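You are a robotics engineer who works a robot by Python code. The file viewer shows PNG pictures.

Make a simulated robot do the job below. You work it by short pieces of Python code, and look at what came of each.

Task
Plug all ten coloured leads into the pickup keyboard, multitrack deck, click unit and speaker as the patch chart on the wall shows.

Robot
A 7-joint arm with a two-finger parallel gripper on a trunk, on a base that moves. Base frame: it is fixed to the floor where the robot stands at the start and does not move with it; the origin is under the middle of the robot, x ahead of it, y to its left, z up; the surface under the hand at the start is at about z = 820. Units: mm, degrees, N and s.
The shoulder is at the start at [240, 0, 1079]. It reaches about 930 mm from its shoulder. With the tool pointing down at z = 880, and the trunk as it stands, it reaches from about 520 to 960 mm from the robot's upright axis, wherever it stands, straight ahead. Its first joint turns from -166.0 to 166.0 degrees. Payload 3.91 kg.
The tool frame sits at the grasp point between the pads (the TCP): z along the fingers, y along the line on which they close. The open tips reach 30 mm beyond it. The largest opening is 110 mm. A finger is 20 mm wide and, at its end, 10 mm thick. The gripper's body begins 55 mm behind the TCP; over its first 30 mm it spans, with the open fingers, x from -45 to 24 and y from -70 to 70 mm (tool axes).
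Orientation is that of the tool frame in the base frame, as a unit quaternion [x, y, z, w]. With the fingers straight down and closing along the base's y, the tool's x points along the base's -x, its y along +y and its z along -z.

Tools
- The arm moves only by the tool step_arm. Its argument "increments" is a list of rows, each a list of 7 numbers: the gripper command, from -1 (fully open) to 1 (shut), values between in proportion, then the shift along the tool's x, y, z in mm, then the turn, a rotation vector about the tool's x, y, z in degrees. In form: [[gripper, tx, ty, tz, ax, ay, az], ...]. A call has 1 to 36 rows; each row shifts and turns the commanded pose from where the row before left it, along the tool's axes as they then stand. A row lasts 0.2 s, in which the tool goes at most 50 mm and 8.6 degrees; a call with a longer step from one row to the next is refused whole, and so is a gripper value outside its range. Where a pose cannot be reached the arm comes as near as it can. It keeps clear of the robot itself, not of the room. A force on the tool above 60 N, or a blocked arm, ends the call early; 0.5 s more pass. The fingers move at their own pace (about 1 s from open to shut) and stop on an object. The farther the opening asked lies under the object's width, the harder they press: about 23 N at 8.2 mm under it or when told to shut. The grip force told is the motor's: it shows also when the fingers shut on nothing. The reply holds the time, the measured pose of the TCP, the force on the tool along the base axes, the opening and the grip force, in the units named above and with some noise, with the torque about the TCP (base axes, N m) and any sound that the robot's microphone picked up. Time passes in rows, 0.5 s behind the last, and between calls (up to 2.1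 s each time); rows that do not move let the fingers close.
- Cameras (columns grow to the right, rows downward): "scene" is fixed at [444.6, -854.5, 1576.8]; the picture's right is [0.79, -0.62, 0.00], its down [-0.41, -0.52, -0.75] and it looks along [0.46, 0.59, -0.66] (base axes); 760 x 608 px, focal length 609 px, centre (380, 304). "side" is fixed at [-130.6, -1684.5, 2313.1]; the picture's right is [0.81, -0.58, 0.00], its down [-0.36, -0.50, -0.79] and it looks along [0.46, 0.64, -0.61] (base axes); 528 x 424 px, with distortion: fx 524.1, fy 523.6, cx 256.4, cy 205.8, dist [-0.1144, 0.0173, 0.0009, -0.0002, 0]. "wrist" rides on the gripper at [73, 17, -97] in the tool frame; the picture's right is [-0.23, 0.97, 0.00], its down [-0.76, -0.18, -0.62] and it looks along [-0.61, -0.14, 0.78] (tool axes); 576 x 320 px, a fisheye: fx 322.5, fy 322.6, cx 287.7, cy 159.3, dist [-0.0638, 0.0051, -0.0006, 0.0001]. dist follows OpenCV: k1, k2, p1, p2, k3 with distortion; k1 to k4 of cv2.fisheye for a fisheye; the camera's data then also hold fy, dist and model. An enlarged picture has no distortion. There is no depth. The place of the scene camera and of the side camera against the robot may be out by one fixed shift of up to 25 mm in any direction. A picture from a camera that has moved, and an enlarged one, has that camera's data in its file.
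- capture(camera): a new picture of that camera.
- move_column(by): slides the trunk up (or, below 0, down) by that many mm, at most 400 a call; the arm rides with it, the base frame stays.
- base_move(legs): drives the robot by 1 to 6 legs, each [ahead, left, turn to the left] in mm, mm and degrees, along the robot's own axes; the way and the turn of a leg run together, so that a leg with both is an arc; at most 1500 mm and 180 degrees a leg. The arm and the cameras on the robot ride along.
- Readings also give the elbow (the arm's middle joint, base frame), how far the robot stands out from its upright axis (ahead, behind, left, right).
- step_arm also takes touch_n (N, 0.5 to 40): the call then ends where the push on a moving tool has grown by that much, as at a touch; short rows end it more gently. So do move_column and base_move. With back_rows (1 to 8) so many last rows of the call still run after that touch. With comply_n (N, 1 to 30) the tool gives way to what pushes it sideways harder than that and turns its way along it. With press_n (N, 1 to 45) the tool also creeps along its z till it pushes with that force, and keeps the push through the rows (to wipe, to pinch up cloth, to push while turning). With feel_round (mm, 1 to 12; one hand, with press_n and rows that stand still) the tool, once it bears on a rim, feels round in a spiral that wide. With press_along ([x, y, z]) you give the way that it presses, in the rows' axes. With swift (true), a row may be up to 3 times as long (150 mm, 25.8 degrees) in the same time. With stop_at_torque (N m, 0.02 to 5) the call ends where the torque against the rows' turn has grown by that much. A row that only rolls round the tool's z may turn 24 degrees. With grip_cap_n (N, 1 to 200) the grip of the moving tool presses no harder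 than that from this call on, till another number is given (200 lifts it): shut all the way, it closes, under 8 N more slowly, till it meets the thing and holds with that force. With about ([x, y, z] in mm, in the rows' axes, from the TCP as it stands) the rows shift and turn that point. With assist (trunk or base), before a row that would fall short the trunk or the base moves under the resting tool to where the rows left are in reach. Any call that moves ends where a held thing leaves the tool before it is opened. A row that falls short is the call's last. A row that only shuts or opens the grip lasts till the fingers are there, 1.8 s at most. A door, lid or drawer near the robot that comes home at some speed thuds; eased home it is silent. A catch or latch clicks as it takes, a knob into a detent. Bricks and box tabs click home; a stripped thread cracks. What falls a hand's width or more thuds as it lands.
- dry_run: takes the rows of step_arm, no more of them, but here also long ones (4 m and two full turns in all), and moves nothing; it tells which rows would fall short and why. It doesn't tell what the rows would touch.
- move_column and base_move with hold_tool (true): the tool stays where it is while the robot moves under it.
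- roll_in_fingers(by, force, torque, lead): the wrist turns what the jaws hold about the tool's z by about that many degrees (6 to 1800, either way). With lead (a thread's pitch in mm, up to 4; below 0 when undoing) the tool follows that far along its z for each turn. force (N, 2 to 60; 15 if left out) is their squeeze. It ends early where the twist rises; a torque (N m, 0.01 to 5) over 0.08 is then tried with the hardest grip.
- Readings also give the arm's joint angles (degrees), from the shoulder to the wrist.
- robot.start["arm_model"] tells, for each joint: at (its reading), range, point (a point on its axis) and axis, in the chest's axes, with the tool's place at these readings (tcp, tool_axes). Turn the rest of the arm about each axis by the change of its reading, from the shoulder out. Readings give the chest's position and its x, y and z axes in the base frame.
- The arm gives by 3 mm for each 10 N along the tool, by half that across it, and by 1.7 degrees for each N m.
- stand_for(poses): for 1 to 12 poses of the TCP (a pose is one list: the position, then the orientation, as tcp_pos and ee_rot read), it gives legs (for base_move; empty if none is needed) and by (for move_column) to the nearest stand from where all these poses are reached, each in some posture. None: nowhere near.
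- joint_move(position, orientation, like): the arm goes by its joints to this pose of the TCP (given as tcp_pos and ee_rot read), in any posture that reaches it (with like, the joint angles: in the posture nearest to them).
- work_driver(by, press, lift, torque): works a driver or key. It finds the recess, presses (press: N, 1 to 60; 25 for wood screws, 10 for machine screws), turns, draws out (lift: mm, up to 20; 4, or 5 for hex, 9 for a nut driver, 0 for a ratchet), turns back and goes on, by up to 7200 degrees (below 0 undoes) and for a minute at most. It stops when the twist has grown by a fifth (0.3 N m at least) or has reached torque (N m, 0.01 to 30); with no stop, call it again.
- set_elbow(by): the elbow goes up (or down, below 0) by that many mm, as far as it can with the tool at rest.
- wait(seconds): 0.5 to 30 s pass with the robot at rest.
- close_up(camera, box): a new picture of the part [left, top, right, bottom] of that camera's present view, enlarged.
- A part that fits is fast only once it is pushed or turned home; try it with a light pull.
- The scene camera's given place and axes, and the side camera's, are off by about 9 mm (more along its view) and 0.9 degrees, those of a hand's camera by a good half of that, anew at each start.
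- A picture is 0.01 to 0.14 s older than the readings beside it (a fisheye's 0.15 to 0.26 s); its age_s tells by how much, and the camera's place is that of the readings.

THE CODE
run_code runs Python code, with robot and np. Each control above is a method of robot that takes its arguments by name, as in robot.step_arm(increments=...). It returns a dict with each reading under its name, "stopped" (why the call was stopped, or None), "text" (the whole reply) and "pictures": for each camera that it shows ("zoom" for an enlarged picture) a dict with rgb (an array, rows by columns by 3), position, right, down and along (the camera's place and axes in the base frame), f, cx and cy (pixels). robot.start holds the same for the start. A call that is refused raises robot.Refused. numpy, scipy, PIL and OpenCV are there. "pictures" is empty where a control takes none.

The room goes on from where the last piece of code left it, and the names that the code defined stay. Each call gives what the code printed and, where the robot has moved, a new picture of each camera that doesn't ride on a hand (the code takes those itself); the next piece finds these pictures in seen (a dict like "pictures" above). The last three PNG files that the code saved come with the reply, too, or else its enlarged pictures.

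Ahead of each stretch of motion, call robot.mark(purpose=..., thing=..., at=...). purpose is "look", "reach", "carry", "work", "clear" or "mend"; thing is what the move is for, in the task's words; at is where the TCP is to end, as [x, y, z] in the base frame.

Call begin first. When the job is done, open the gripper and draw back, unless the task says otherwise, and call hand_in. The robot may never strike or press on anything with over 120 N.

Request:
begin()

```text
The code runs in /workdir/runs/start0.
time: 0.0
tcp_pos: [602.1, 206.0, 1053.9]
ee_rot: [0.0, 1.0, 0.0, 0.0]
wrist_force: [0.0, 0.8, -1.1]
torque: [0.01, 0.01, 0.0]
width: 110.2
finger_force: 0.0
joint angles: [-85.9, 95.9, 65.8, 113.4, 74.2, 109.5, 148.5]
elbow: [294.8, 353.5, 1130.5]
trunk travel left (down, up): [-594.0, 88.0]
robot x, y, heading: [-0.4, -2.3, -0.1]
stands out: [652.0, 340.0, 420.0, 340.0]
chest position: [139.8, -0.2, 1080.4]
chest axes: [[1.0, 0.0, 0.0], [0.0, 1.0, 0.0], [0.0, 0.0, 1.0]]
at 0 s; pictures: scene, side
```

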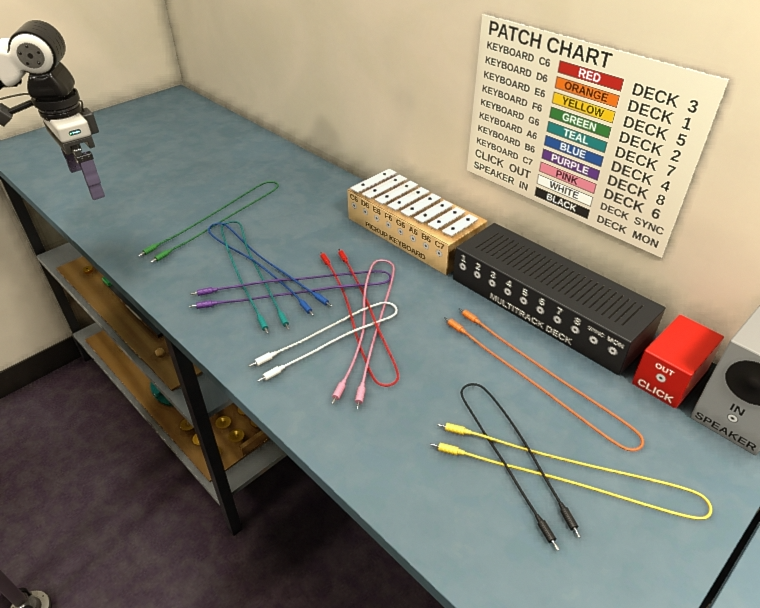

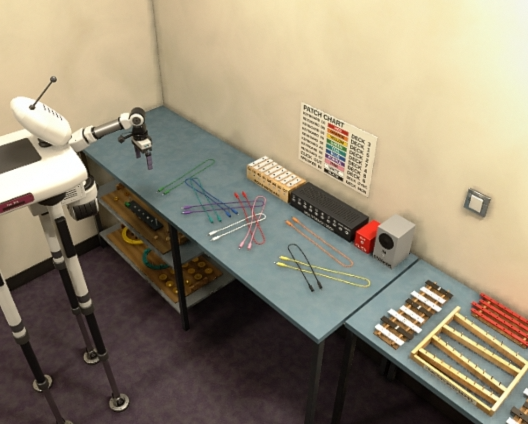

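```python
import numpy as np, cv2
from PIL import Image
print(robot.start.keys())
for k,v in robot.start.items():
    if k not in('pictures','text'): print(k,v)
for k,v in robot.start['pictures'].items(): print(k,{a:b for a,b in v.items() if a!='rgb'})
def save(p,name): Image.fromarray(np.asarray(p['rgb']).astype(np.uint8)).save(name)
r=robot.close_up(camera='scene',box=[450,0,750,270]); save(r['pictures']['zoom'],'chart.png'); print({a:b for a,b in r['pictures']['zoom'].items() if a!='rgb'}, r['pictures']['zoom']['rgb'].shape)
r=robot.close_up(camera='scene',box=[335,160,505,296]); save(r['pictures']['zoom'],'kb.png')
r=robot.capture(camera='wrist'); save(r['pictures']['wrist'],'w.png');print({a:b for a,b in r['pictures']['wrist'].items() if a!='rgb'})
```

```text
dict_keys(['stopped', 'text', 'time', 'tcp_pos', 'ee_rot', 'wrist_force', 'torque', 'width', 'finger_force', 'joint angles', 'elbow', 'trunk travel left (down, up)', 'robot x, y, heading', 'stands out', 'chest position', 'chest axes', 'pictures', 'arm_model'])
stopped None
time 0.0
tcp_pos [602.1, 206.0, 1053.9]
ee_rot [0.0, 1.0, 0.0, 0.0]
wrist_force [0.0, 0.8, -1.1]
torque [0.01, 0.01, 0.0]
width 110.2
finger_force 0.0
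joint angles [-85.9, 95.9, 65.8, 113.4, 74.2, 109.5, 148.5]
elbow [294.8, 353.5, 1130.5]
trunk travel left (down, up) [-594.0, 88.0]
robot x, y, heading [-0.4, -2.3, -0.1]
stands out [652.0, 340.0, 420.0, 340.0]
chest position [139.8, -0.2, 1080.4]
chest axes [[1.0, 0.0, 0.0], [0.0, 1.0, 0.0], [0.0, 0.0, 1.0]]
arm_model {'at': [-85.91, 95.9, 65.78, 113.45, 74.2, 109.47, 148.47], 'range': [[-164.0, 164.0], [-66.0, 124.0], [-147.0, 147.0], [2.0, 147.0], [-164.0, 164.0], [-115.0, 115.0], [-172.0, 172.0]], 'point': [[100.0, 0.0, 100.0], [100.0, 0.0, 0.0], [107.7, 107.2, 11.1], [157.5, 353.4, 51.4], [265.1, 327.2, 98.9], [461.8, 206.5, 180.5], [461.8, 206.5, 110.5]], 'axis': [[0.0, 0.0, -1.0], [0.9975, -0.0713, 0.0], [0.0709, 0.9922, 0.1028], [0.416, 0.0643, -0.9071], [0.8035, -0.493, 0.3335], [0.523, 0.8523, 0.0], [0.0002, -0.0001, -1.0]], 'slides': [False, False, False, False, False, False, False], 'tcp': [461.8, 206.5, -24.5], 'tool_axes': [[-1.0, 0.0001, -0.0002], [0.0001, 1.0, -0.0001], [0.0002, -0.0001, -1.0]]}
scene {'position': array([ 444.6, -854.5, 1576.8]), 'right': array([ 0.7869, -0.6171,  0.    ]), 'down': array([-0.4094, -0.5221, -0.7482]), 'along': array([ 0.4617,  0.5888, -0.6635]), 'f': 608.7, 'cx': 380.0, 'cy': 304.0, 'age_s': 0.097}
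wrist {'position': array([ 529.8,  223.9, 1151.7]), 'right': array([2.276e-01, 9.737e-01, 1.000e-04]), 'down': array([ 0.7622, -0.1783,  0.6224]), 'along': array([ 0.606 , -0.1416, -0.7827]), 'f': 322.5, 'cx': 287.7, 'cy': 159.3, 'fy': 322.6, 'dist': array([-0.0638,  0.0051, -0.0006,  0.0001]), 'model': 'fisheye', 'age_s': 0.241}
side {'position': array([ -130.6, -1684.5,  2313.1]), 'right': array([ 0.8113, -0.5846,  0.    ]), 'down': array([-0.3584, -0.4974, -0.79  ]), 'along': array([ 0.4619,  0.6409, -0.6131]), 'f': 524.1, 'cx': 256.4, 'cy': 205.8, 'fy': 523.6, 'dist': array([-0.1144,  0.0173,  0.0009, -0.0002,  0.    ]), 'model': 'radial', 'age_s': 0.094}
{'position': array([ 444.6, -854.5, 1576.8]), 'right': array([ 0.7869, -0.6171,  0.    ]), 'down': array([-0.4094, -0.5221, -0.7482]), 'along': array([ 0.4617,  0.5888, -0.6635]), 'f': 1370.7, 'cx': -95.7, 'cy': 684.6, 'age_s': 0.097} (608, 760, 3)
{'position': array([ 529.8,  223.9, 1151.7]), 'right': array([2.276e-01, 9.737e-01, 1.000e-04]), 'down': array([ 0.7622, -0.1783,  0.6224]), 'along': array([ 0.606 , -0.1416, -0.7827]), 'f': 322.5, 'cx': 287.7, 'cy': 159.3, 'fy': 322.6, 'dist': array([-0.0638,  0.0051, -0.0006,  0.0001]), 'model': 'fisheye', 'age_s': 0.241}
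at 0 s; pictures: chart.png, kb.png, w.png
```

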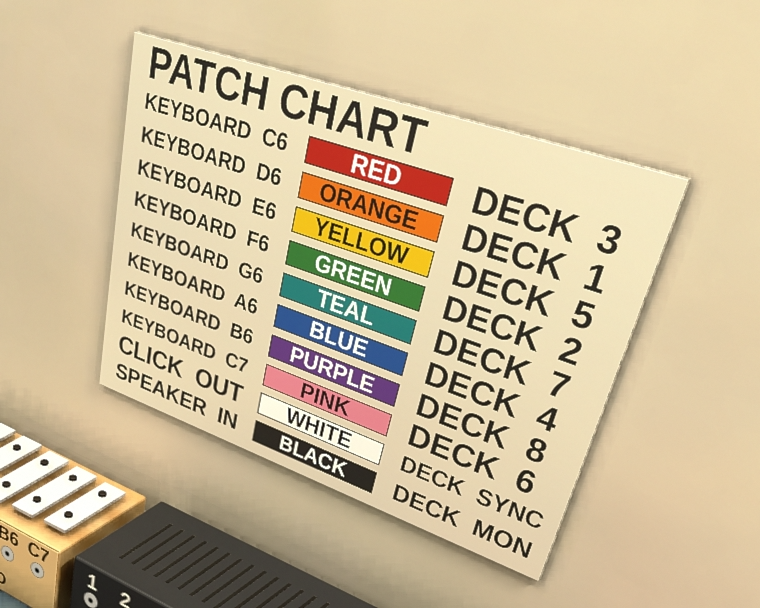

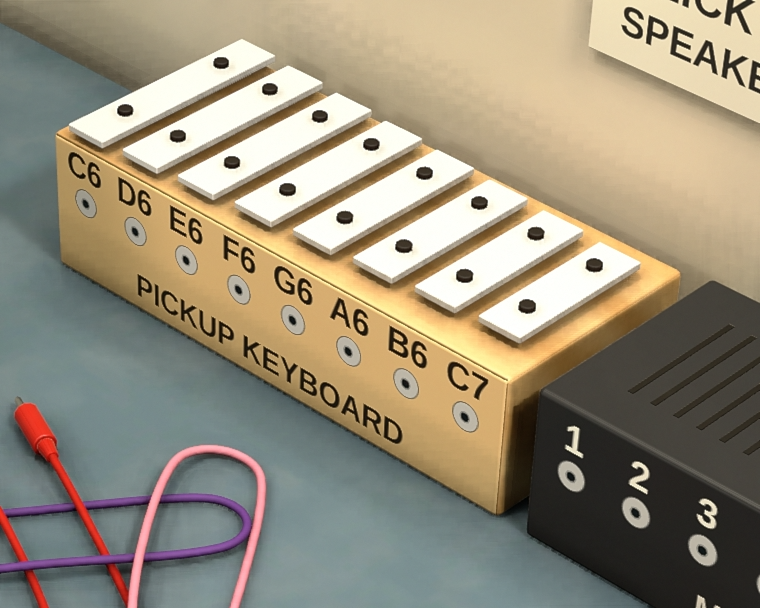

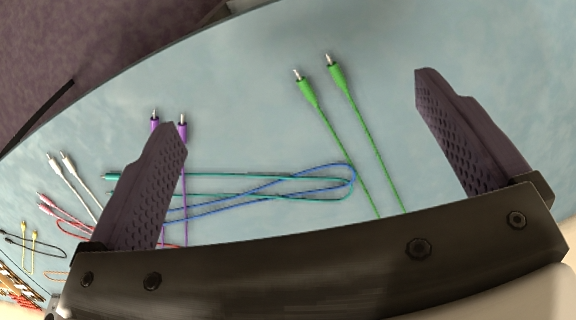

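```python
Z={}
def cu(name,box,cam='scene'):
    r=robot.close_up(camera=cam,box=box); p=r['pictures']['zoom']; Z[name]=p; save(p,name+'.png'); return p
cu('deck',[440,220,660,396]); cu('spk',[610,310,760,460]); cu('leads',[180,200,440,420])
```

```text
at 0 s; pictures: deck.png, spk.png, leads.png
```

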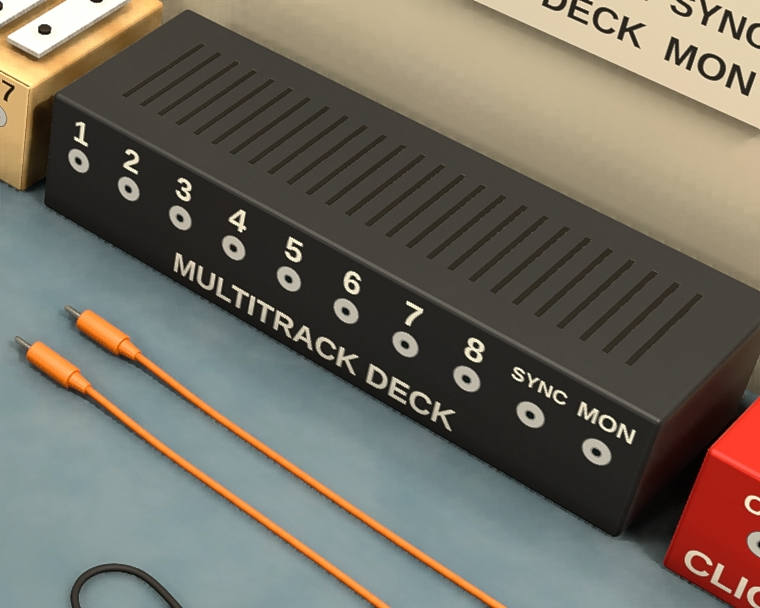

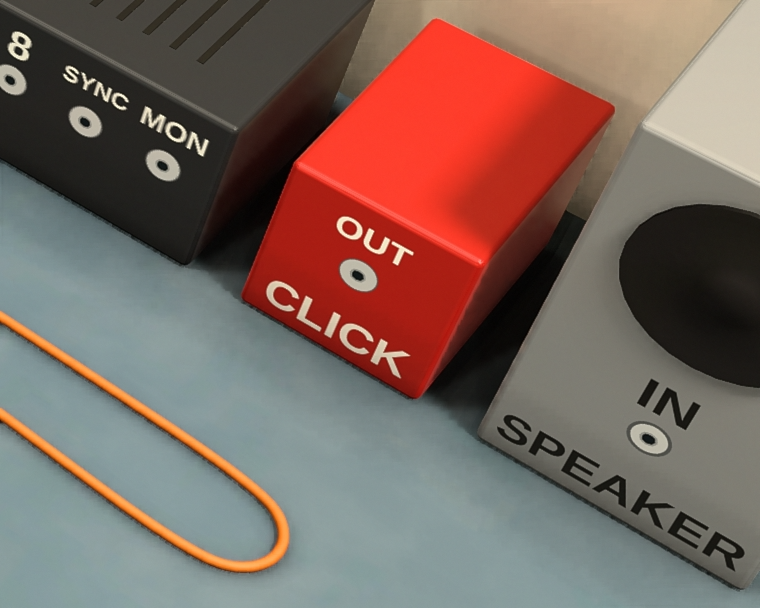

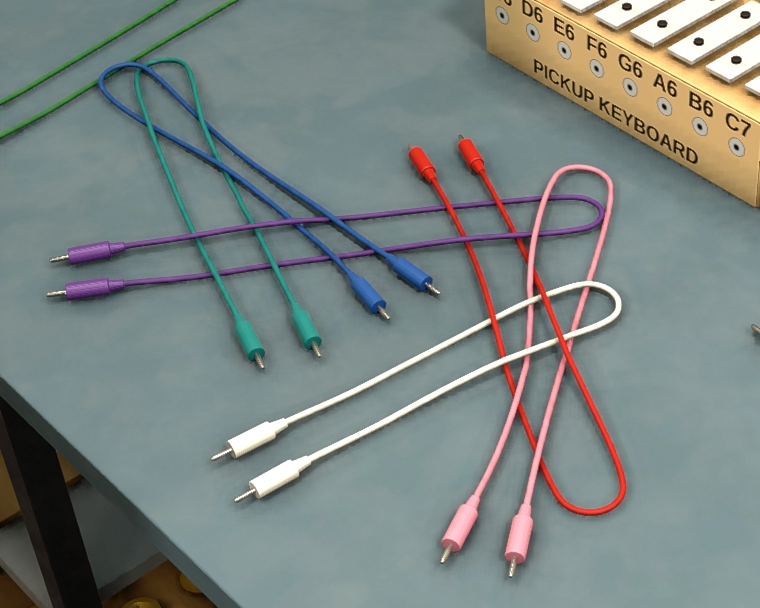

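```python
from scipy.spatial.transform import Rotation as Rot
def ray(p,u,v):
    x=(u-p['cx'])/p['f']; y=(v-p['cy'])/p.get('fy',p['f'])
    if p.get('model')=='fisheye':
        q=cv2.fisheye.undistortPoints(np.array([[[x,y]]],float),np.eye(3),np.array(p['dist'],float)).ravel(); x,y=q
    elif p.get('model')=='radial':
        q=cv2.undistortPoints(np.array([[[x,y]]],float),np.eye(3),np.array(p['dist'],float)).ravel(); x,y=q
    d=x*np.array(p['right'])+y*np.array(p['down'])+np.array(p['along'])
    return np.array(p['position'],float), d/np.linalg.norm(d)
def onz(p,u,v,z):
    o,d=ray(p,u,v); return o+d*(z-o[2])/d[2]
def onx(p,u,v,x):
    o,d=ray(p,u,v); return o+d*(x-o[0])/d[0]
np.set_printoptions(precision=1,suppress=True,linewidth=160)
cu('kb',[335,160,505,296])
S=robot.start['pictures']['scene']
print('kb bottom',onz(Z['kb'],62,262,820),onz(Z['kb'],498,514,820))
print('deck bottom',onz(Z['deck'],45,204,820),onz(Z['deck'],619,535,820))
print('click',onz(Z['spk'],243,298,820),onz(Z['spk'],416,398,820),'spk',onz(Z['spk'],478,436,820),onz(Z['spk'],742,590,820))
print('table edge',onz(S,0,172,820),onz(S,455,607,820),onz(S,182,86,820),onz(S,697,607,820))
L=Z['leads']
for n,a,b in [('purple',(50,260),(125,246)),('purple',(47,295),(125,284)),('teal',(263,368),(238,316)),('teal',(319,357),(295,303)),('blue',(389,318),(349,275)),('blue',(439,294),(386,255)),('white',(211,459),(287,422)),('white',(235,500),(310,459)),('pink',(442,562),(475,497)),('pink',(511,577),(527,505)),('red',(411,143),(435,183)),('red',(460,135),(483,173))]:
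    A=onz(L,*a,827);B=onz(L,*b,827);print(n,A,B,np.linalg.norm(A-B))
for n,a in [('green',(138,256)),('green',(150,262)),('gloop',(277,184)),('orange',(446,318)),('or',(460,309)),('oloop',(640,447)),('yel',(437,425)),('yel',(430,445)),('yloop',(711,510)),('blk',(557,549)),('blk',(579,537)),('bloop',(468,384))]:
    print(n,onz(S,*a,825))
```

```text
kb bottom [1093.5   85.4  820. ] [1128.2 -195.8  820. ]
deck bottom [1129.7 -213.3  820. ] [1173.8 -566.6  820. ]
click [1174.9 -591.4  820. ] [1183.8 -663.1  820. ] spk [1185.9 -688.   820. ] [1197.4 -785.   820. ]
table edge [534.  787.1 820. ] [ 703.8 -669.8  820. ] [1118.8 1013.9  820. ] [ 932.4 -849.   820. ]
purple [701.9  54.2 827. ] [749.1  36.  827. ] 50.59266912700174
purple [684.7  22.  827. ] [730.9  -0.  827. ] 51.13848749008285
teal [ 762.9 -127.9  827. ] [774.8 -75.  827. ] 54.24737193183185
teal [ 796.3 -141.3  827. ] [811.  -87.2 827. ] 56.11063381970914
blue [ 852.  -138.1  827. ] [854.5 -85.3 827. ] 52.81037845687128
blue [ 891.5 -138.8  827. ] [885.7 -83.3 827. ] 55.86184513879153
white [ 698.3 -177.   827. ] [ 750.3 -178.5  827. ] 51.98097695116311
white [ 693.5 -214.6  827. ] [ 745.3 -213.8  827. ] 51.8098506520951
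pink [ 762.8 -327.9  827. ] [ 805.9 -299.7  827. ] 51.47976956771362
pink [ 787.2 -360.7  827. ] [ 826.3 -323.6  827. ] 53.860299804146834
red [971.1  12.9 827. ] [957.8 -37.9 827. ] 52.520150786830186
red [1005.6   -1.5  827. ] [991.9 -49.8 827. ] 50.1817592408141
green [669.9 234.1 825. ]
green [681.3 199.7 825. ]
gloop [1040.9  305.5  825. ]
orange [1038.4 -291.4  825. ]
or [1075.3 -289.3  825. ]
oloop [1073.1 -673.1  825. ]
yel [ 864.8 -459.1  825. ]
yel [ 832.3 -479.7  825. ]
yloop [1060.5 -791.7  825. ]
blk [ 854.3 -699.2  825. ]
blk [ 889.6 -706.3  825. ]
bloop [ 959.4 -429.2  825. ]
at 0 s; pictures: kb.png
```

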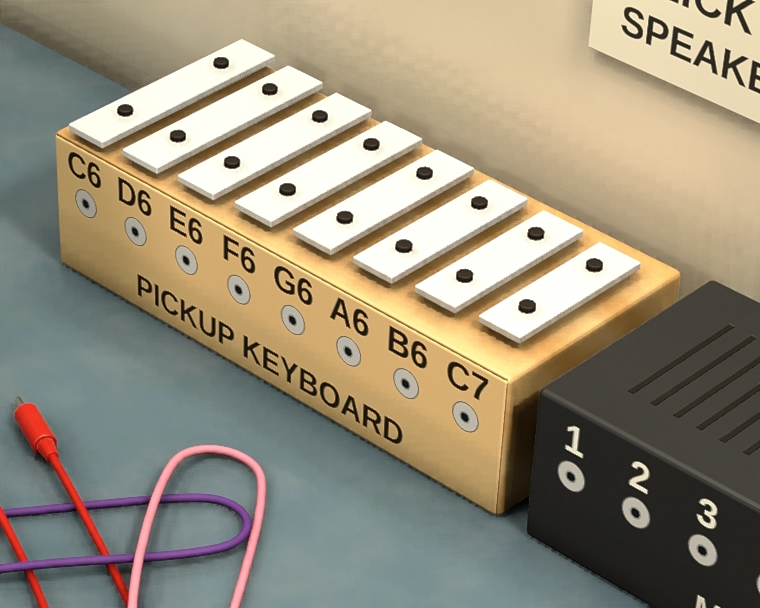

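```python
def grid(names,out,cols=2,scale=1.0):
    ims=[np.asarray(Z[n]['rgb']).astype(np.uint8) for n in names]
    h=max(i.shape[0] for i in ims); w=max(i.shape[1] for i in ims)
    rows=(len(ims)+cols-1)//cols
    G=np.zeros((rows*h,cols*w,3),np.uint8)
    for k,i in enumerate(ims): G[(k//cols)*h:(k//cols)*h+i.shape[0],(k%cols)*w:(k%cols)*w+i.shape[1]]=i
    if scale!=1: G=cv2.resize(G,None,fx=scale,fy=scale,interpolation=cv2.INTER_AREA)
    Image.fromarray(G).save(out)
def cz(name,box,cam='scene'):
    r=robot.close_up(camera=cam,box=[int(b) for b in box]); p=r['pictures']['zoom']; Z[name]=p; return p
cz('a',[200,215,325,315]);cz('b',[310,245,435,345]);cz('c',[430,400,555,500]);cz('d',[20,105,145,205])
grid(['a','b','c','d'],'g1.png')
cz('e',[0,60,260,268],'side'); cz('f',[0,200,280,424],'side')
grid(['e','f'],'g2.png')
```

```text
at 0 s; pictures: g1.png, g2.png
```

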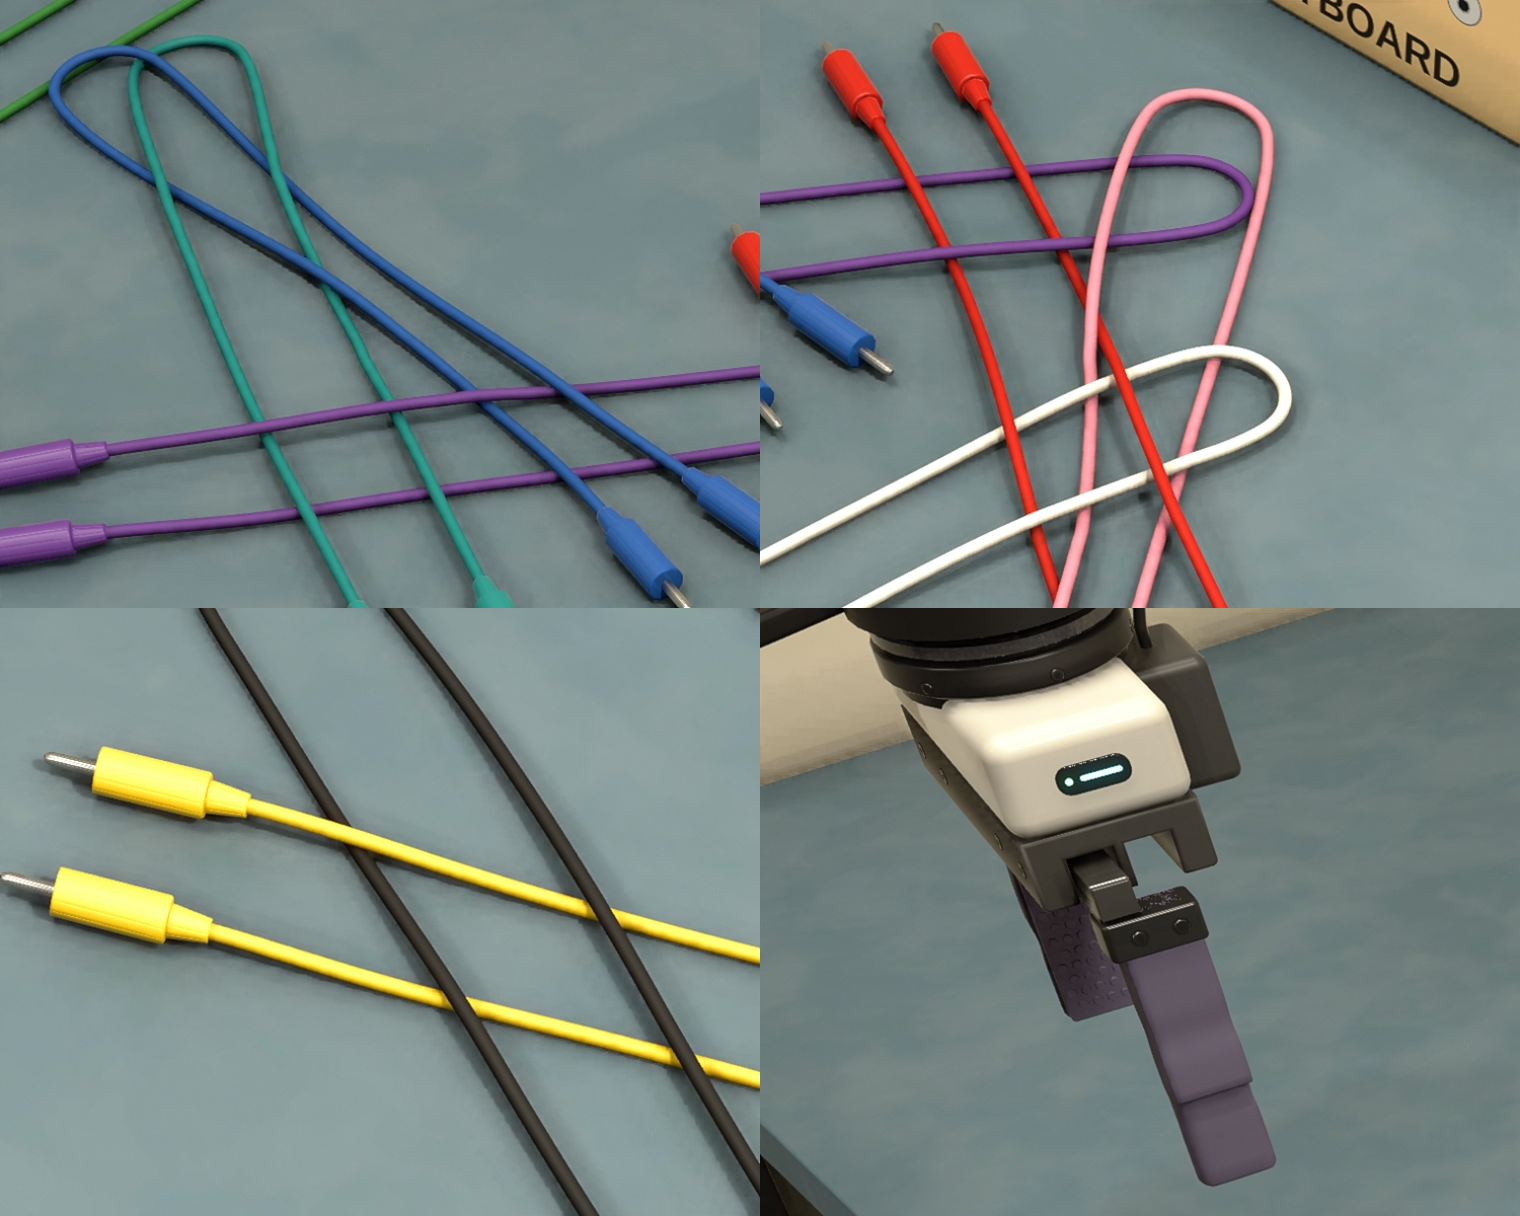

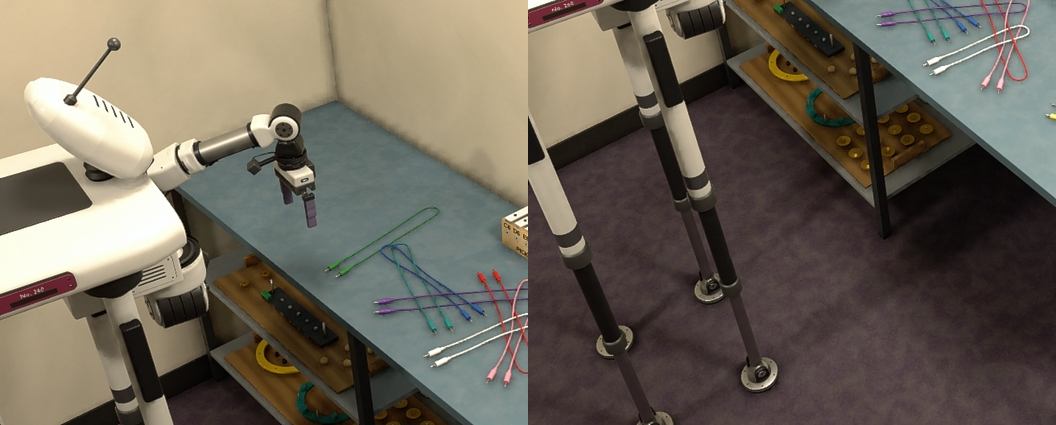

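```python
AM=robot.start['arm_model']
J0=np.array(AM['at']);JP=np.array(AM['point']);JA=np.array(AM['axis']);JA/=np.linalg.norm(JA,axis=1)[:,None];JR=np.array(AM['range'])
T0=np.array(AM['tcp']);R0=np.array(AM['tool_axes']).T
def fk(q,full=False):
    R=np.eye(3);t=np.zeros(3);P=[];A=[]
    for i in range(7):
        p=R@JP[i]+t;a=R@JA[i];P.append(p);A.append(a)
        Ri=Rot.from_rotvec(a*np.radians(q[i]-J0[i])).as_matrix()
        R=Ri@R;t=Ri@(t-p)+p
    if full: return R@T0+t,R@R0,np.array(P),np.array(A)
    return R@T0+t,R@R0
print(fk(np.zeros(7),True))
for px in [(182,290),(231,373),(86,342),(127,424)]: print(onz(Z['f'],*px,0))
th=np.radians(7.0); U=np.array([np.cos(th),np.sin(th),0]);V=np.array([-np.sin(th),np.cos(th),0]);W=np.array([0,0,1.])
def proj(p,X):
    X=np.atleast_2d(X)-np.array(p['position'],float)
    c=np.stack([X@np.array(p['right']),X@np.array(p['down']),X@np.array(p['along'])],1)
    x=c[:,0]/c[:,2];y=c[:,1]/c[:,2]
    if p.get('model')=='fisheye':
        r=np.hypot(c[:,0],c[:,1])+1e-12;t=np.arctan2(r,c[:,2]);k=p['dist'];td=t*(1+k[0]*t**2+k[1]*t**4+k[2]*t**6+k[3]*t**8);x=c[:,0]/r*td;y=c[:,1]/r*td
    elif p.get('model')=='radial':
        k=p['dist'];r2=x*x+y*y;s=1+k[0]*r2+k[1]*r2**2+k[4]*r2**3
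        x,y=x*s+2*k[2]*x*y+k[3]*(r2+2*x*x),y*s+k[2]*(r2+2*y*y)+2*k[3]*x*y
    return np.stack([p['cx']+p['f']*x,p['cy']+p.get('fy',p['f'])*y],1)
print(robot.stand_for(poses=[[1040,-320,850,0,1,0,0],[1080,30,895,0,1,0,0]]))
print(robot.dry_run(increments=[[0,-200,-300,100,0,0,0]]))
# sockets on the panel plane
def onplane(p,u,v,n,c):
    o,d=ray(p,u,v); return o+d*(c-o@n)/(d@n)
for px in [(86,204),(135,231),(186,260),(238,289),(293,320),(348,351),(405,383),(465,417),(57,135),(508,380)]:
    X=onplane(Z['kb'],*px,U,1096);print(X,X@V)
for px in [(78,160),(128,188),(180,217),(233,247),(288,278),(345,310),(405,344),(466,378),(530,414),(596,452),(56,97)]:
    X=onplane(Z['deck'],*px,U,1096);print(X,X@V)
for px in [(358,275),(649,439),(640,127)]:
    X=onplane(Z['spk'],*px,U,1094);print(X,X@V)
```

```text
(array([ 100.,    0., -925.]), array([[-1., -0., -0.],
       [-0.,  1.,  0.],
       [ 0.,  0., -1.]]), array([[ 100. ,    0. ,  100. ],
       [ 100. ,    0. ,    0. ],
       [ 100. ,   -0. , -108. ],
       [ 135.2,   -0. , -360. ],
       [  99.9,    0. , -475.2],
       [ 100. ,    0. , -720. ],
       [ 100. ,    0. , -790. ]]), array([[ 0.,  0., -1.],
       [ 0., -1.,  0.],
       [ 0.,  0., -1.],
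       [ 0., -1., -0.],
       [-0.,  0., -1.],
       [ 0., -1., -0.],
       [-0.,  0., -1.]]))
[132.1 179.2   0. ]
[ 139.  -149.5    0. ]
[-146.6  171.3    0. ]
[-135.6 -127.2    0. ]
{'stopped': None, 'text': 'legs: [[300.0, -150.0, 0.0]]\nby: 0.0', 'legs': [[300.0, -150.0, 0.0]], 'by': 0.0, 'pictures': {}}
{'stopped': None, 'text': 'every row is in reach', 'every row is in reach': '', 'pictures': {}}
[1096.    66.7  862.1] -67.41731564673216
[1100.2   32.8  862.3] -101.52574760400557
[1104.4   -1.5  862. ] -136.03981552434547
[1108.6  -35.4  862. ] -170.2542186639728
[1112.9  -70.3  861.9] -205.41259992524456
[1117.  -104.2  861.7] -239.55804827649777
[1121.2 -138.3  861.6] -273.91788639230344
[1125.5 -173.1  861.4] -309.02220030336537
[1093.7   85.6  892.3] -48.3456242083546
[1128.1 -194.5  892.3] -330.499577771629
[1132.7 -231.8  861.6] -368.099022465039
[1136.9 -266.3  861.6] -402.87167140694066
[1141.2 -301.   861.6] -437.87558157270155
[1145.4 -335.4  861.4] -472.44981806979393
[1149.6 -369.8  861.2] -507.15395820815036
[1153.9 -404.3  861.1] -541.916100512846
[1158.2 -439.4  860.8] -577.306230150274
[1162.4 -473.8  860.9] -611.9701267288679
[1166.7 -508.7  860.7] -647.1080541841619
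[1171.  -543.5  860.1] -682.1862724667997
[1130.4 -212.7  894.6] -348.9102236679873
[1179.1 -626.4  862. ] -765.3809731291154
[1192.6 -735.9  861.5] -875.7896180574271
[1186.5 -686.4  985.2] -825.9059168019859
at 0 s; pictures: scene, side
```

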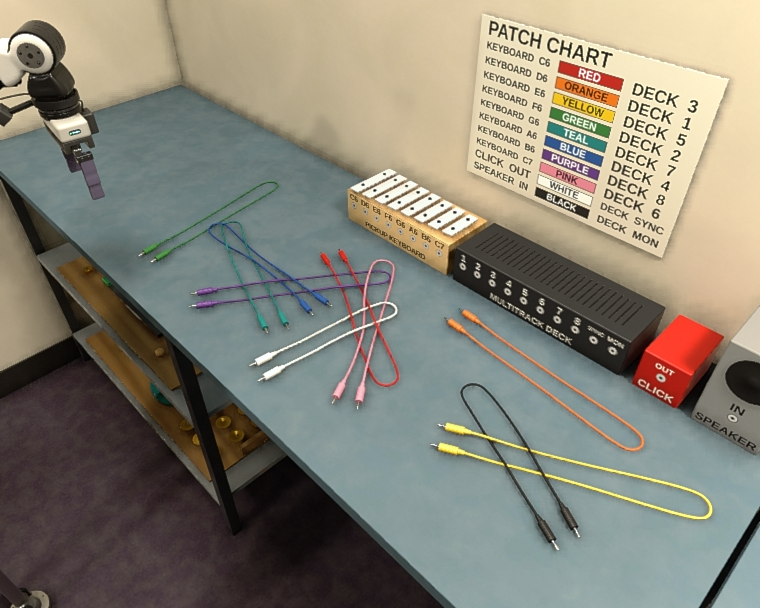

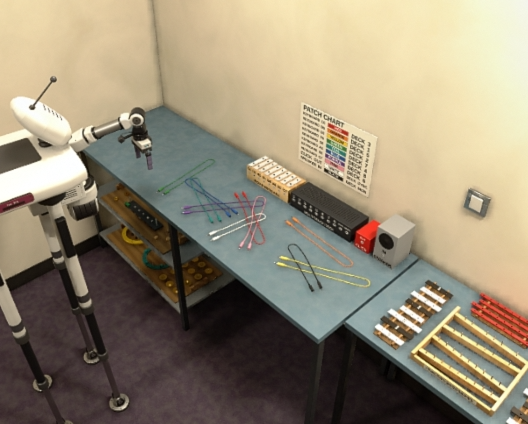

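```python
cz('w1',[270,40,378,100],'wrist');cz('w2',[120,100,228,160],'wrist');cz('w3',[390,55,498,115],'wrist');cz('w4',[20,135,128,195],'wrist');cz('w5',[0,185,108,245],'wrist');cz('w6',[60,40,560,320],'wrist')
for n in ['w1','w2']: print({a:b for a,b in Z[n].items() if a!='rgb'},Z[n]['rgb'].shape)
grid(['w1','w2','w3','w4','w5','w6'],'g1.png')
cz('s1',[120,220,245,320]); cz('s2',[235,315,360,415])
grid(['s1','s2'],'g2.png')
def toolR(q): return Rot.from_quat(q).as_matrix()
Rt=toolR(robot.start['ee_rot']);pt=np.array(robot.start['tcp_pos'])
for P in [(10,-65,30),(-10,-65,30),(10,-55,30),(10,55,30),(-10,55,30),(10,65,30)]:
    X=pt+Rt@np.array(P);print(P,proj(Z['d'],X)+[760,608],proj(Z['w2'],X),proj(Z['w3'],X))
```

```text
{'position': array([ 529.8,  223.9, 1151.7]), 'right': array([0.2, 1. , 0. ]), 'down': array([ 0.8, -0.2,  0.6]), 'along': array([ 0.6, -0.1, -0.8]), 'f': 1578.0, 'cx': 91.5, 'cy': 754.9, 'age_s': 0.241} (576, 576, 3)
{'position': array([ 529.8,  223.9, 1151.7]), 'right': array([0.2, 1. , 0. ]), 'down': array([ 0.8, -0.2,  0.6]), 'along': array([ 0.6, -0.1, -0.8]), 'f': 1415.2, 'cx': 841.4, 'cy': 434.8, 'age_s': 0.241} (576, 576, 3)
(10, -65, 30) [[1143.  1214.6]] [[211.5 271.3]] [[-882.8  475.2]]
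(-10, -65, 30) [[1215.7 1190.6]] [[298.6 417. ]] [[-813.   591.9]]
(10, -55, 30) [[1131.1 1199.2]] [[298.5 252.7]] [[-813.1  460.3]]
(10, 55, 30) [[1008.8 1041.3]] [[1378.4   21.8]] [[ 52.2 275.3]]
(-10, 55, 30) [[1078.  1020.3]] [[1378.   205.6]] [[ 51.8 422.5]]
(10, 65, 30) [[ 998.4 1027.8]] [[1489.3   -1.9]] [[141.  256.3]]
at 0 s; pictures: g1.png, g2.png
```

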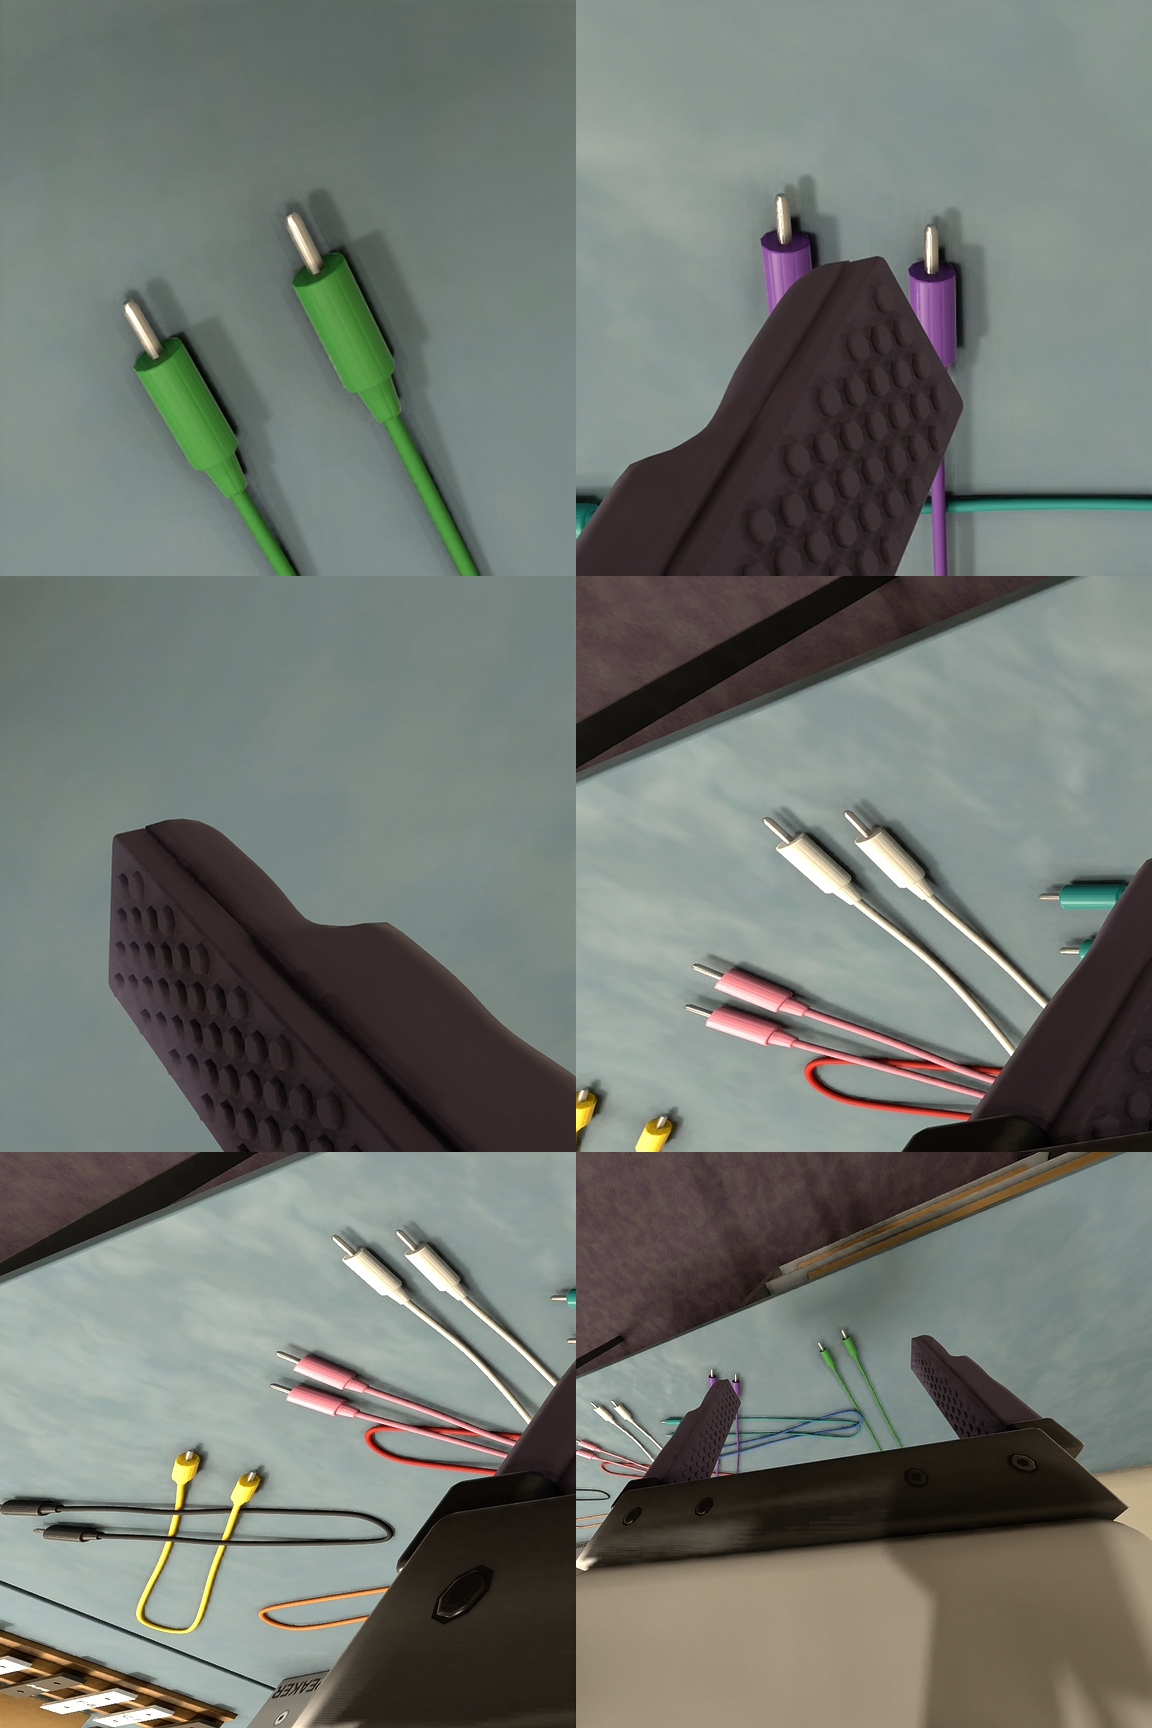

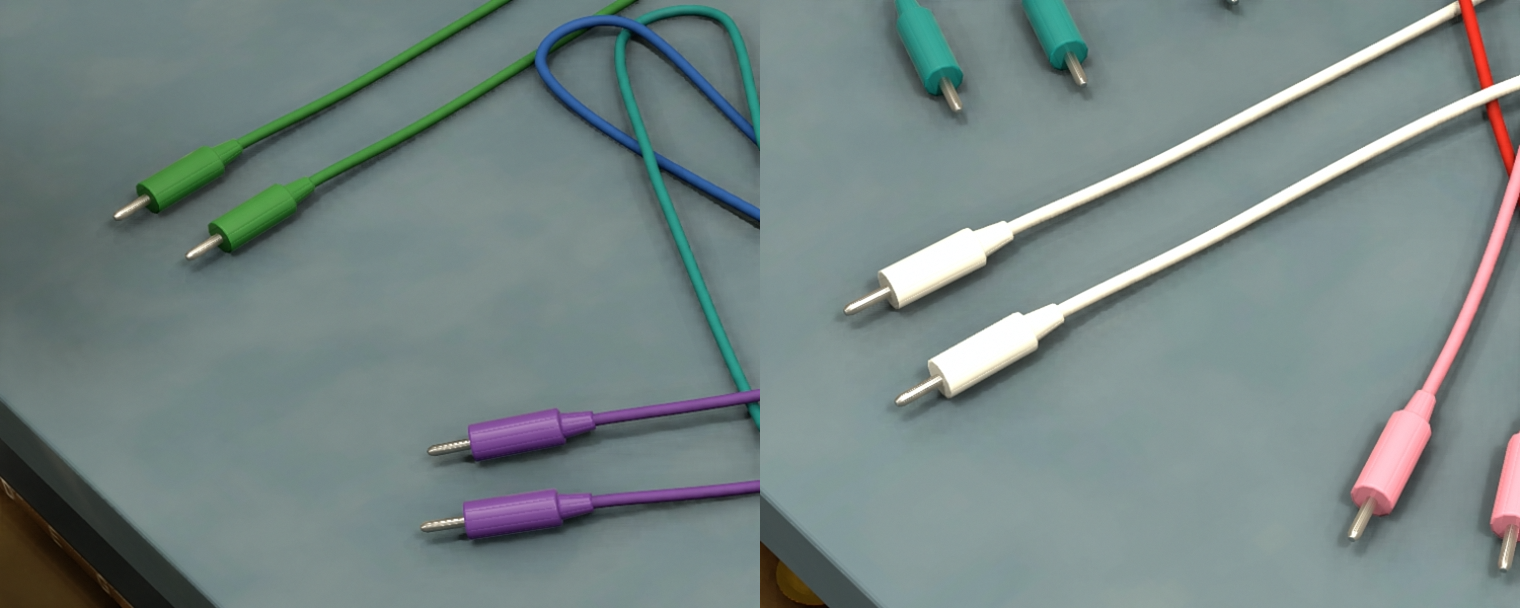

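```python
from scipy.optimize import least_squares
def meta(p): return {a:b for a,b in p.items() if a!='rgb'}
CAL={'scene':np.zeros(6),'wrist':np.zeros(6),'side':np.zeros(6)}
def camof(p):
    pos=np.array(p['position'])
    if np.linalg.norm(pos-[444.6,-854.5,1576.8])<1: return 'scene'
    if np.linalg.norm(pos-[-130.6,-1684.5,2313.1])<1: return 'side'
    return 'wrist'
def cor(p,cal=None):
    c=(cal or CAL)[camof(p)]
    R=np.stack([p['right'],p['down'],p['along']],1).astype(float)
    u,s,vt=np.linalg.svd(R);R=u@vt
    q=dict(p);q['position']=np.array(p['position'],float)+R@c[:3]
    R2=R@Rot.from_rotvec(np.radians(c[3:])).as_matrix()
    q['right'],q['down'],q['along']=R2.T
    return q
OBS=[]  # (picture meta, point name, u, v, sigma)
def ob(n,name,u,v,s=2.): OBS.append((meta(Z[n]),name,u,v,s))
for n,name,u,v in [('s1','g1t',114,218),('s1','g1e',241,146),('s1','g2t',186,259),('s1','g2e',313,182),('s1','p1t',428,452),('s1','p1e',594,419),('s1','p2t',420,528),('s1','p2e',591,501),
 ('s2','w1t',85,313),('s2','w1e',252,229),('s2','w2t',136,404),('s2','w2e',302,311),('s2','k1t',592,540),('s2','k1e',668,392),('s2','k2t',744,573),('s2','t1t',199,112),('s2','t2t',322,86),('c','y1t',45,149),
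 ('w1','g2t',127,302),('w1','g2e',237,495),('w1','g1t',290,213),('w1','g1e',390,420),('w2','p2t',205,194),('w2','p1t',356,224),
 ('w4','w2t',189,242),('w4','w2e',282,325),('w4','w1t',270,235),('w4','w1e',354,319),('w4','k1t',117,390),('w4','k1e',231,436),('w4','k2t',110,432),('w4','t1t',464,322),('w4','t2t',484,375),('w5','y1t',255,318)]: ob(n,name,u,v)
KN=['C6','D6','E6','F6','G6','A6','B6','C7'];DN=['1','2','3','4','5','6','7','8','SYNC','MON']
for n,px in zip(KN,[(86,204),(135,231),(186,260),(238,289),(293,320),(348,351),(405,383),(465,417)]): ob('kb','S'+n,*px,1.)
for n,px in zip(DN,[(78,160),(128,188),(180,217),(233,247),(288,278),(345,310),(405,344),(466,378),(530,414),(596,452)]): ob('deck','S'+n,*px,1.)
for n,name,u,v in [('kb','Bk0',62,262),('kb','Bk1',498,514),('deck','Bd0',45,204),('deck','Bd1',619,535)]: ob(n,name,u,v,3.)
FOBS=[] # (picture meta, tcp, R, tool point, u, v, sigma px)
for n,P,u,v in [('w2',(10,-55.1,30),305,256),('w2',(-10,-55.1,30),387,405),('w3',(10,55.1,30),113,257),('w3',(-10,55.1,30),108,409),('d',(10,-63,30),1206-760,1186-608),('d',(-10,-63,30),1276-760,1164-608),('d',(10,55.1,30),1072-760,1021-608)]:
    FOBS.append((meta(Z[n]),pt,Rt,np.array(P,float),u,v,10. if n!='d' else 5.))
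def sockets(g):
    # g: kb (u,v,ang,pitch,z), deck (u,v,ang,pitch,z)
    out={}
    for names,h in ((KN,g[:5]),(DN,g[5:10])):
        a=np.radians(h[2]);vv=np.array([-np.sin(a),np.cos(a),0])
        for i,n in enumerate(names): out['S'+n]=np.array([h[0],h[1],h[4]])-vv*h[3]*i
    return out
G=np.array([1096,66.7,7,34.6,862,1132.7,-231.8,7,34.8,861.5]);ZT=820.;ZP=826.5
PTS={}
def ba(verbose=True):
    global G,ZT,ZP
    names=sorted({o[1] for o in OBS if o[1] not in sockets(G)})
    for n in names:
        if n not in PTS:
            o=[o for o in OBS if o[1]==n][0];PTS[n]=onz(cor(o[0]),o[2],o[3],862 if n[0]=='S' else 826)
    x0=np.concatenate([CAL['scene'],CAL['wrist'],G,[ZT,ZP]]+[PTS[n] for n in names])
    def f(x,rep=False):
        cal={'scene':x[:6],'wrist':x[6:12],'side':np.zeros(6)};P=sockets(x[12:22]);zt,zp=x[22:24]
        P.update({n:x[24+3*i:27+3*i] for i,n in enumerate(names)})
        r=[];cache={}
        for p,n,u,v,s in OBS:
            k=(tuple(p['position']),p['cx'],p['cy'])
            if k not in cache: cache[k]=cor(p,cal)
            e=(proj(cache[k],P[n])[0]-[u,v]);r+=list(e/s)
            if rep and np.abs(e/s).max()>2: print('res',camof(p),n,e)
        for p,t,R,X,u,v,s in FOBS:
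            e=proj(cor(p,cal),t+R@X)[0]-[u,v];r+=list(e/s)
            if rep: print('fres',camof(p),X,e)
        for n in names:
            if n[0]=='B': r.append((P[n][2]-zt)/0.3)
            elif n[0].islower(): r.append((P[n][2]-zp)/1.0)
        for n,h in (('Bk',x[12:17]),('Bd',x[17:22])):
            a=np.radians(h[2]);uu=np.array([np.cos(a),np.sin(a)])
            for j in '01': r.append((P[n+j][:2]-h[:2])@uu/1.0)
        r+=[(zp-zt-6.5)/.5,(zt-820)/4,(x[14]-x[19])/.5]
        r+=list(x[:3]/15)+list(x[3:6]/.7)+list(x[6:9]/3.5)+list(x[9:12]/.4)
        return np.array(r)
    s=least_squares(f,x0,loss='soft_l1',f_scale=2.);x=s.x
    CAL['scene']=x[:6];CAL['wrist']=x[6:12];G=x[12:22];ZT,ZP=x[22:24]
    for i,n in enumerate(names): PTS[n]=x[24+3*i:27+3*i]
    if verbose:
        f(x,True);sd=np.sqrt(np.diag(np.linalg.inv(s.jac.T@s.jac)))
        with np.printoptions(precision=2): print('cost',s.cost,'\nscene',x[:6],sd[:6],'\nwrist',x[6:12],sd[6:12],'\nG',G,sd[12:22],'\nz',x[22:24],sd[22:24])
ba()
for n in ['g1','g2','p1','p2','w1','w2','k1']: print(n,PTS[n+'t'],PTS[n+'e'],np.linalg.norm(PTS[n+'t']-PTS[n+'e']))
```

```text
fres wrist [ 10.  -55.1  30. ] [-0.8 -5.9]
fres wrist [-10.  -55.1  30. ] [2.6 1.1]
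fres wrist [10.  55.1 30. ] [-1.7  1. ]
fres wrist [-10.   55.1  30. ] [-1.7  6. ]
fres scene [ 10. -63.  30.] [-1.2  1.4]
fres scene [-10. -63.  30.] [0.4 0.1]
fres scene [10.  55.1 30. ] [1.3 0.9]
cost 9.16944081087932 
scene [-6.31 14.5  -5.28  0.37 -0.37 -0.06] [ 6.94  4.84 10.81  0.28  0.3   0.27] 
wrist [-3.46 -0.33  7.67  0.09 -0.07  0.18] [0.88 0.92 1.22 0.27 0.26 0.24] 
G [1079.44   70.31    6.69   34.87  861.39 1116.1  -230.19    6.64   34.98  860.53] [5.74 4.85 0.36 0.34 2.32 6.74 5.51 0.35 0.37 2.41] 
z [819.5 826. ] [2.11 2.09]
g1 [652.6 233.1 826.1] [703.2 247.4 825.8] 52.65085591891139
g2 [663.2 196.7 826. ] [713.8 211.3 826.1] 52.643683886043306
p1 [684.   55.4 825.5] [732.1  37.4 826. ] 51.313046188831535
p2 [666.7  22.4 826.1] [713.5   2.  826. ] 51.05163642458469
w1 [ 681.5 -178.9  826.1] [ 733.8 -179.1  825.8] 52.28608097098304
w2 [ 676.2 -216.7  826.2] [ 728.6 -214.8  826.1] 52.36938552876649
k1 [ 745.9 -329.9  826.3] [ 789.9 -301.1  826.8] 52.59444964347583
at 0 s; pictures: none, as the robot has not moved
```

```python
from scipy.interpolate import CubicSpline, PchipInterpolator
ST=dict(robot.start)
RD=np.diag([-1.,1,-1]); HG=26.
def Rof(yaw,lean,roll=0.): return Rot.from_euler('ZYX',[yaw,-lean,roll],degrees=True).as_matrix()@RD
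def cur():
    R=toolR(ST['ee_rot']);e=Rot.from_matrix(R@RD).as_euler('ZYX',degrees=True)
    yaw=e[0]
    # unwrap by joint 7
    q=ST['joint angles'];_,_,P,A=fk(np.array(q,float),True);az=np.degrees(np.arctan2(A[4][1],A[4][0]))+ST['robot x, y, heading'][2]
    est=180+az-q[6]
    yaw+=360*np.round((est-yaw)/360)
    return np.concatenate([np.array(ST['tcp_pos'])+R@[0,0,HG],[yaw,-e[1],e[2]]])
def pose(w):
    R=Rof(*w[3:6]);return np.array(w[:3])-R@[0,0,HG],R
def gw(w): return float(np.clip(1-w/55.,-1,1))
def torows(ws,gs):
    p0,R0_=pose(ws[0]);rows=[]
    for w,g in zip(ws[1:],gs):
        p,R=pose(w);rows.append([float(g)]+list(map(float,R0_.T@(p-p0)))+list(map(float,np.degrees(Rot.from_matrix(R0_.T@R).as_rotvec()))));p0,R0_=p,R
    return rows
def path(way,v=40.,w=8.2,start=None,acc=2.,dec=2.5):
    pts=np.array([cur() if start is None else start]+[np.array(list(x)+[0]*(6-len(x)),float) for x in way])
    seg=np.maximum(np.linalg.norm(np.diff(pts[:,:3],axis=0),axis=1)/v,np.linalg.norm(np.diff(pts[:,3:],axis=0),axis=1)/w)+1e-3
    s=np.concatenate([[0],np.cumsum(seg)]);f=PchipInterpolator(s,pts) if len(pts)>2 else (lambda t:pts[0]+np.outer(t/s[-1],pts[1]-pts[0]))
    d=f(np.linspace(0,s[-1],400));PR=[pose(x) for x in d]
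    c=[max(np.linalg.norm(b[0]-a[0])/v,np.degrees(Rot.from_matrix(a[1].T@b[1]).magnitude())/w) for a,b in zip(PR[:-1],PR[1:])]
    L=np.concatenate([[0],np.cumsum(np.array(c)+1e-9)]);n=1
    while True:
        k=np.arange(n)+.5;sp=np.minimum(1,np.minimum(k/acc,(n-k)/dec))
        if sp.sum()>=L[-1]: break
        n+=1
    t=np.concatenate([[0],np.cumsum(sp)])/sp.sum()*L[-1]
    return np.stack([np.interp(t,L,d[:,i]) for i in range(6)],1)
def chest(st=None):
    st=st or ST;return np.array(st['chest position']),np.array(st['chest axes']).T
def simik(ws,q=None,ch=None):
    q=np.array(ST['joint angles'] if q is None else q,float);c,Rc=ch or chest();out=[]
    for w in ws:
        p,R=pose(w);p=Rc.T@(p-c);R=Rc.T@R
        for it in range(15):
            t,Rr,P,A=fk(q,True);e=np.concatenate([(p-t)/300,Rot.from_matrix(R@Rr.T).as_rotvec()])
            J=np.vstack([np.cross(A,t-P).T/300,A.T]);q=q+np.degrees(J.T@np.linalg.solve(J@J.T+1e-4*np.eye(6),e))
        out.append(np.concatenate([q,[(c+Rc@P[3])[2],np.linalg.norm(p-t)]]))
    return np.array(out)
LOG=[]
def upd(r,quiet=False):
    global ST
    ST={k:v for k,v in r.items() if k!='pictures'};LOG.append(ST)
    if not quiet: print('t',r['time'],'stop',r['stopped'],'G',cur(),'F',r['wrist_force'],'w',r['width'],r['finger_force'],'q',r['joint angles'],'elb',r['elbow'][2],[l for l in r['text'].split('\n') if any(s in l.lower() for s in('sound','short','click','heard','mean','felt','went'))])
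    return r
def run(ws,g,**kw):
    n=len(ws)-1;gs=[g]*n if np.isscalar(g) else g
    rows=torows(ws,gs);nc=-(-n//36);k=-(-n//nc)
    for i in range(0,n,k):
        r=upd(robot.step_arm(increments=rows[i:i+k],**kw))
        if r['stopped']: break
    return r
def check(ws):
    rows=torows(ws,[0]*(len(ws)-1));o=simik(ws)
    idx=np.unique(np.linspace(0,len(ws)-1,min(len(ws),37)).round().astype(int))
    t=robot.dry_run(increments=torows(ws[idx],[0]*(len(idx)-1)))['text']
    print(len(rows),'rows; q end',o[-1],'qmin',o[:,:8].min(0),'qmax',o[:,:8].max(0),'|',t);return t.startswith('every row')
def mark(purpose,thing,w): robot.mark(purpose=purpose,thing=thing,at=[float(x) for x in pose(np.array(list(w)+[0]*(6-len(w))))[0]])
def zoomat(name,X,cam='scene',half=None):
    p=cor(robot.capture(camera=cam)['pictures'][cam]) if cam=='wrist' else cor(robot.start['pictures'][cam])
    u,v=proj(p,np.array(X,float))[0];Wd,H={'scene':(760,608),'wrist':(576,320),'side':(528,424)}[cam]
    a,b={'scene':(62,50),'wrist':(54,54),'side':(44,35)}[cam] if half is None else (half,half*(.8 if cam!='wrist' else 1))
    u=np.clip(u,a,Wd-a);v=np.clip(v,b,H-b)
    return cz(name,[u-a,v-b,u+a,v+b],cam)
th=np.radians(6.65); U=np.array([np.cos(th),np.sin(th),0]);V=np.array([-np.sin(th),np.cos(th),0])
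def uv(u,v,z): return U*u+V*v+W*z
def touv(X): X=np.array(X)[:3];return np.array([X@U,X@V,X[2]])
print(cur(),{k:touv(v) for k,v in sockets(G).items() if k in('SC6','SC7','S1','SMON')})
zoomat('o',[1045,-320,826]);grid(['o'],'g1.png',cols=1)
def topmap(out='top.png',u0=560,u1=1160,v0=250,v1=-950,sc=1.2,z=None,boxes=None):
    z=ZT+3 if z is None else z
    uu=np.arange(u1,u0,-1/sc);vv=np.arange(v0,v1,-1/sc);VV,UU=np.meshgrid(vv,uu)
    X=UU[...,None]*U+VV[...,None]*V+W*z;img=np.zeros(UU.shape+(3,),np.uint8)
    for b in boxes or [[0,100,380,404],[300,304,680,608],[440,304,760,560],[230,180,610,484]]:
        p=cor(robot.close_up(camera='scene',box=b)['pictures']['zoom']);m=proj(p,X.reshape(-1,3)).reshape(UU.shape+(2,)).astype(np.float32)
        im=cv2.remap(np.asarray(p['rgb']).astype(np.uint8),m[...,0],m[...,1],cv2.INTER_CUBIC);ok=(m[...,0]>2)&(m[...,0]<757)&(m[...,1]>2)&(m[...,1]<605);img[ok]=im[ok]
    for u in range(int(np.ceil(u0/100))*100,u1,100):
        y=int((u1-u)*sc);cv2.line(img,(0,y),(12,y),(255,255,0),1);cv2.putText(img,str(u),(14,y+4),0,.4,(255,255,0),1)
    for v in range(int(np.ceil(v1/100))*100,v0,100):
        x=int((v0-v)*sc);cv2.line(img,(x,img.shape[0]-12),(x,img.shape[0]),(255,255,0),1);cv2.putText(img,str(v),(x-14,img.shape[0]-16),0,.4,(255,255,0),1)
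    Image.fromarray(img).save(out)
topmap()
```

```text
[ 602.1  206.  1027.9    0.    -0.     0. ] {'SC6': array([1080.3,  -55.2,  861.4]), 'SC7': array([1080.5, -299.3,  861.4]), 'S1': array([1081.9, -357.9,  860.5]), 'SMON': array([1081.9, -672.7,  860.5])}
at 0 s; pictures: g1.png, top.png
```

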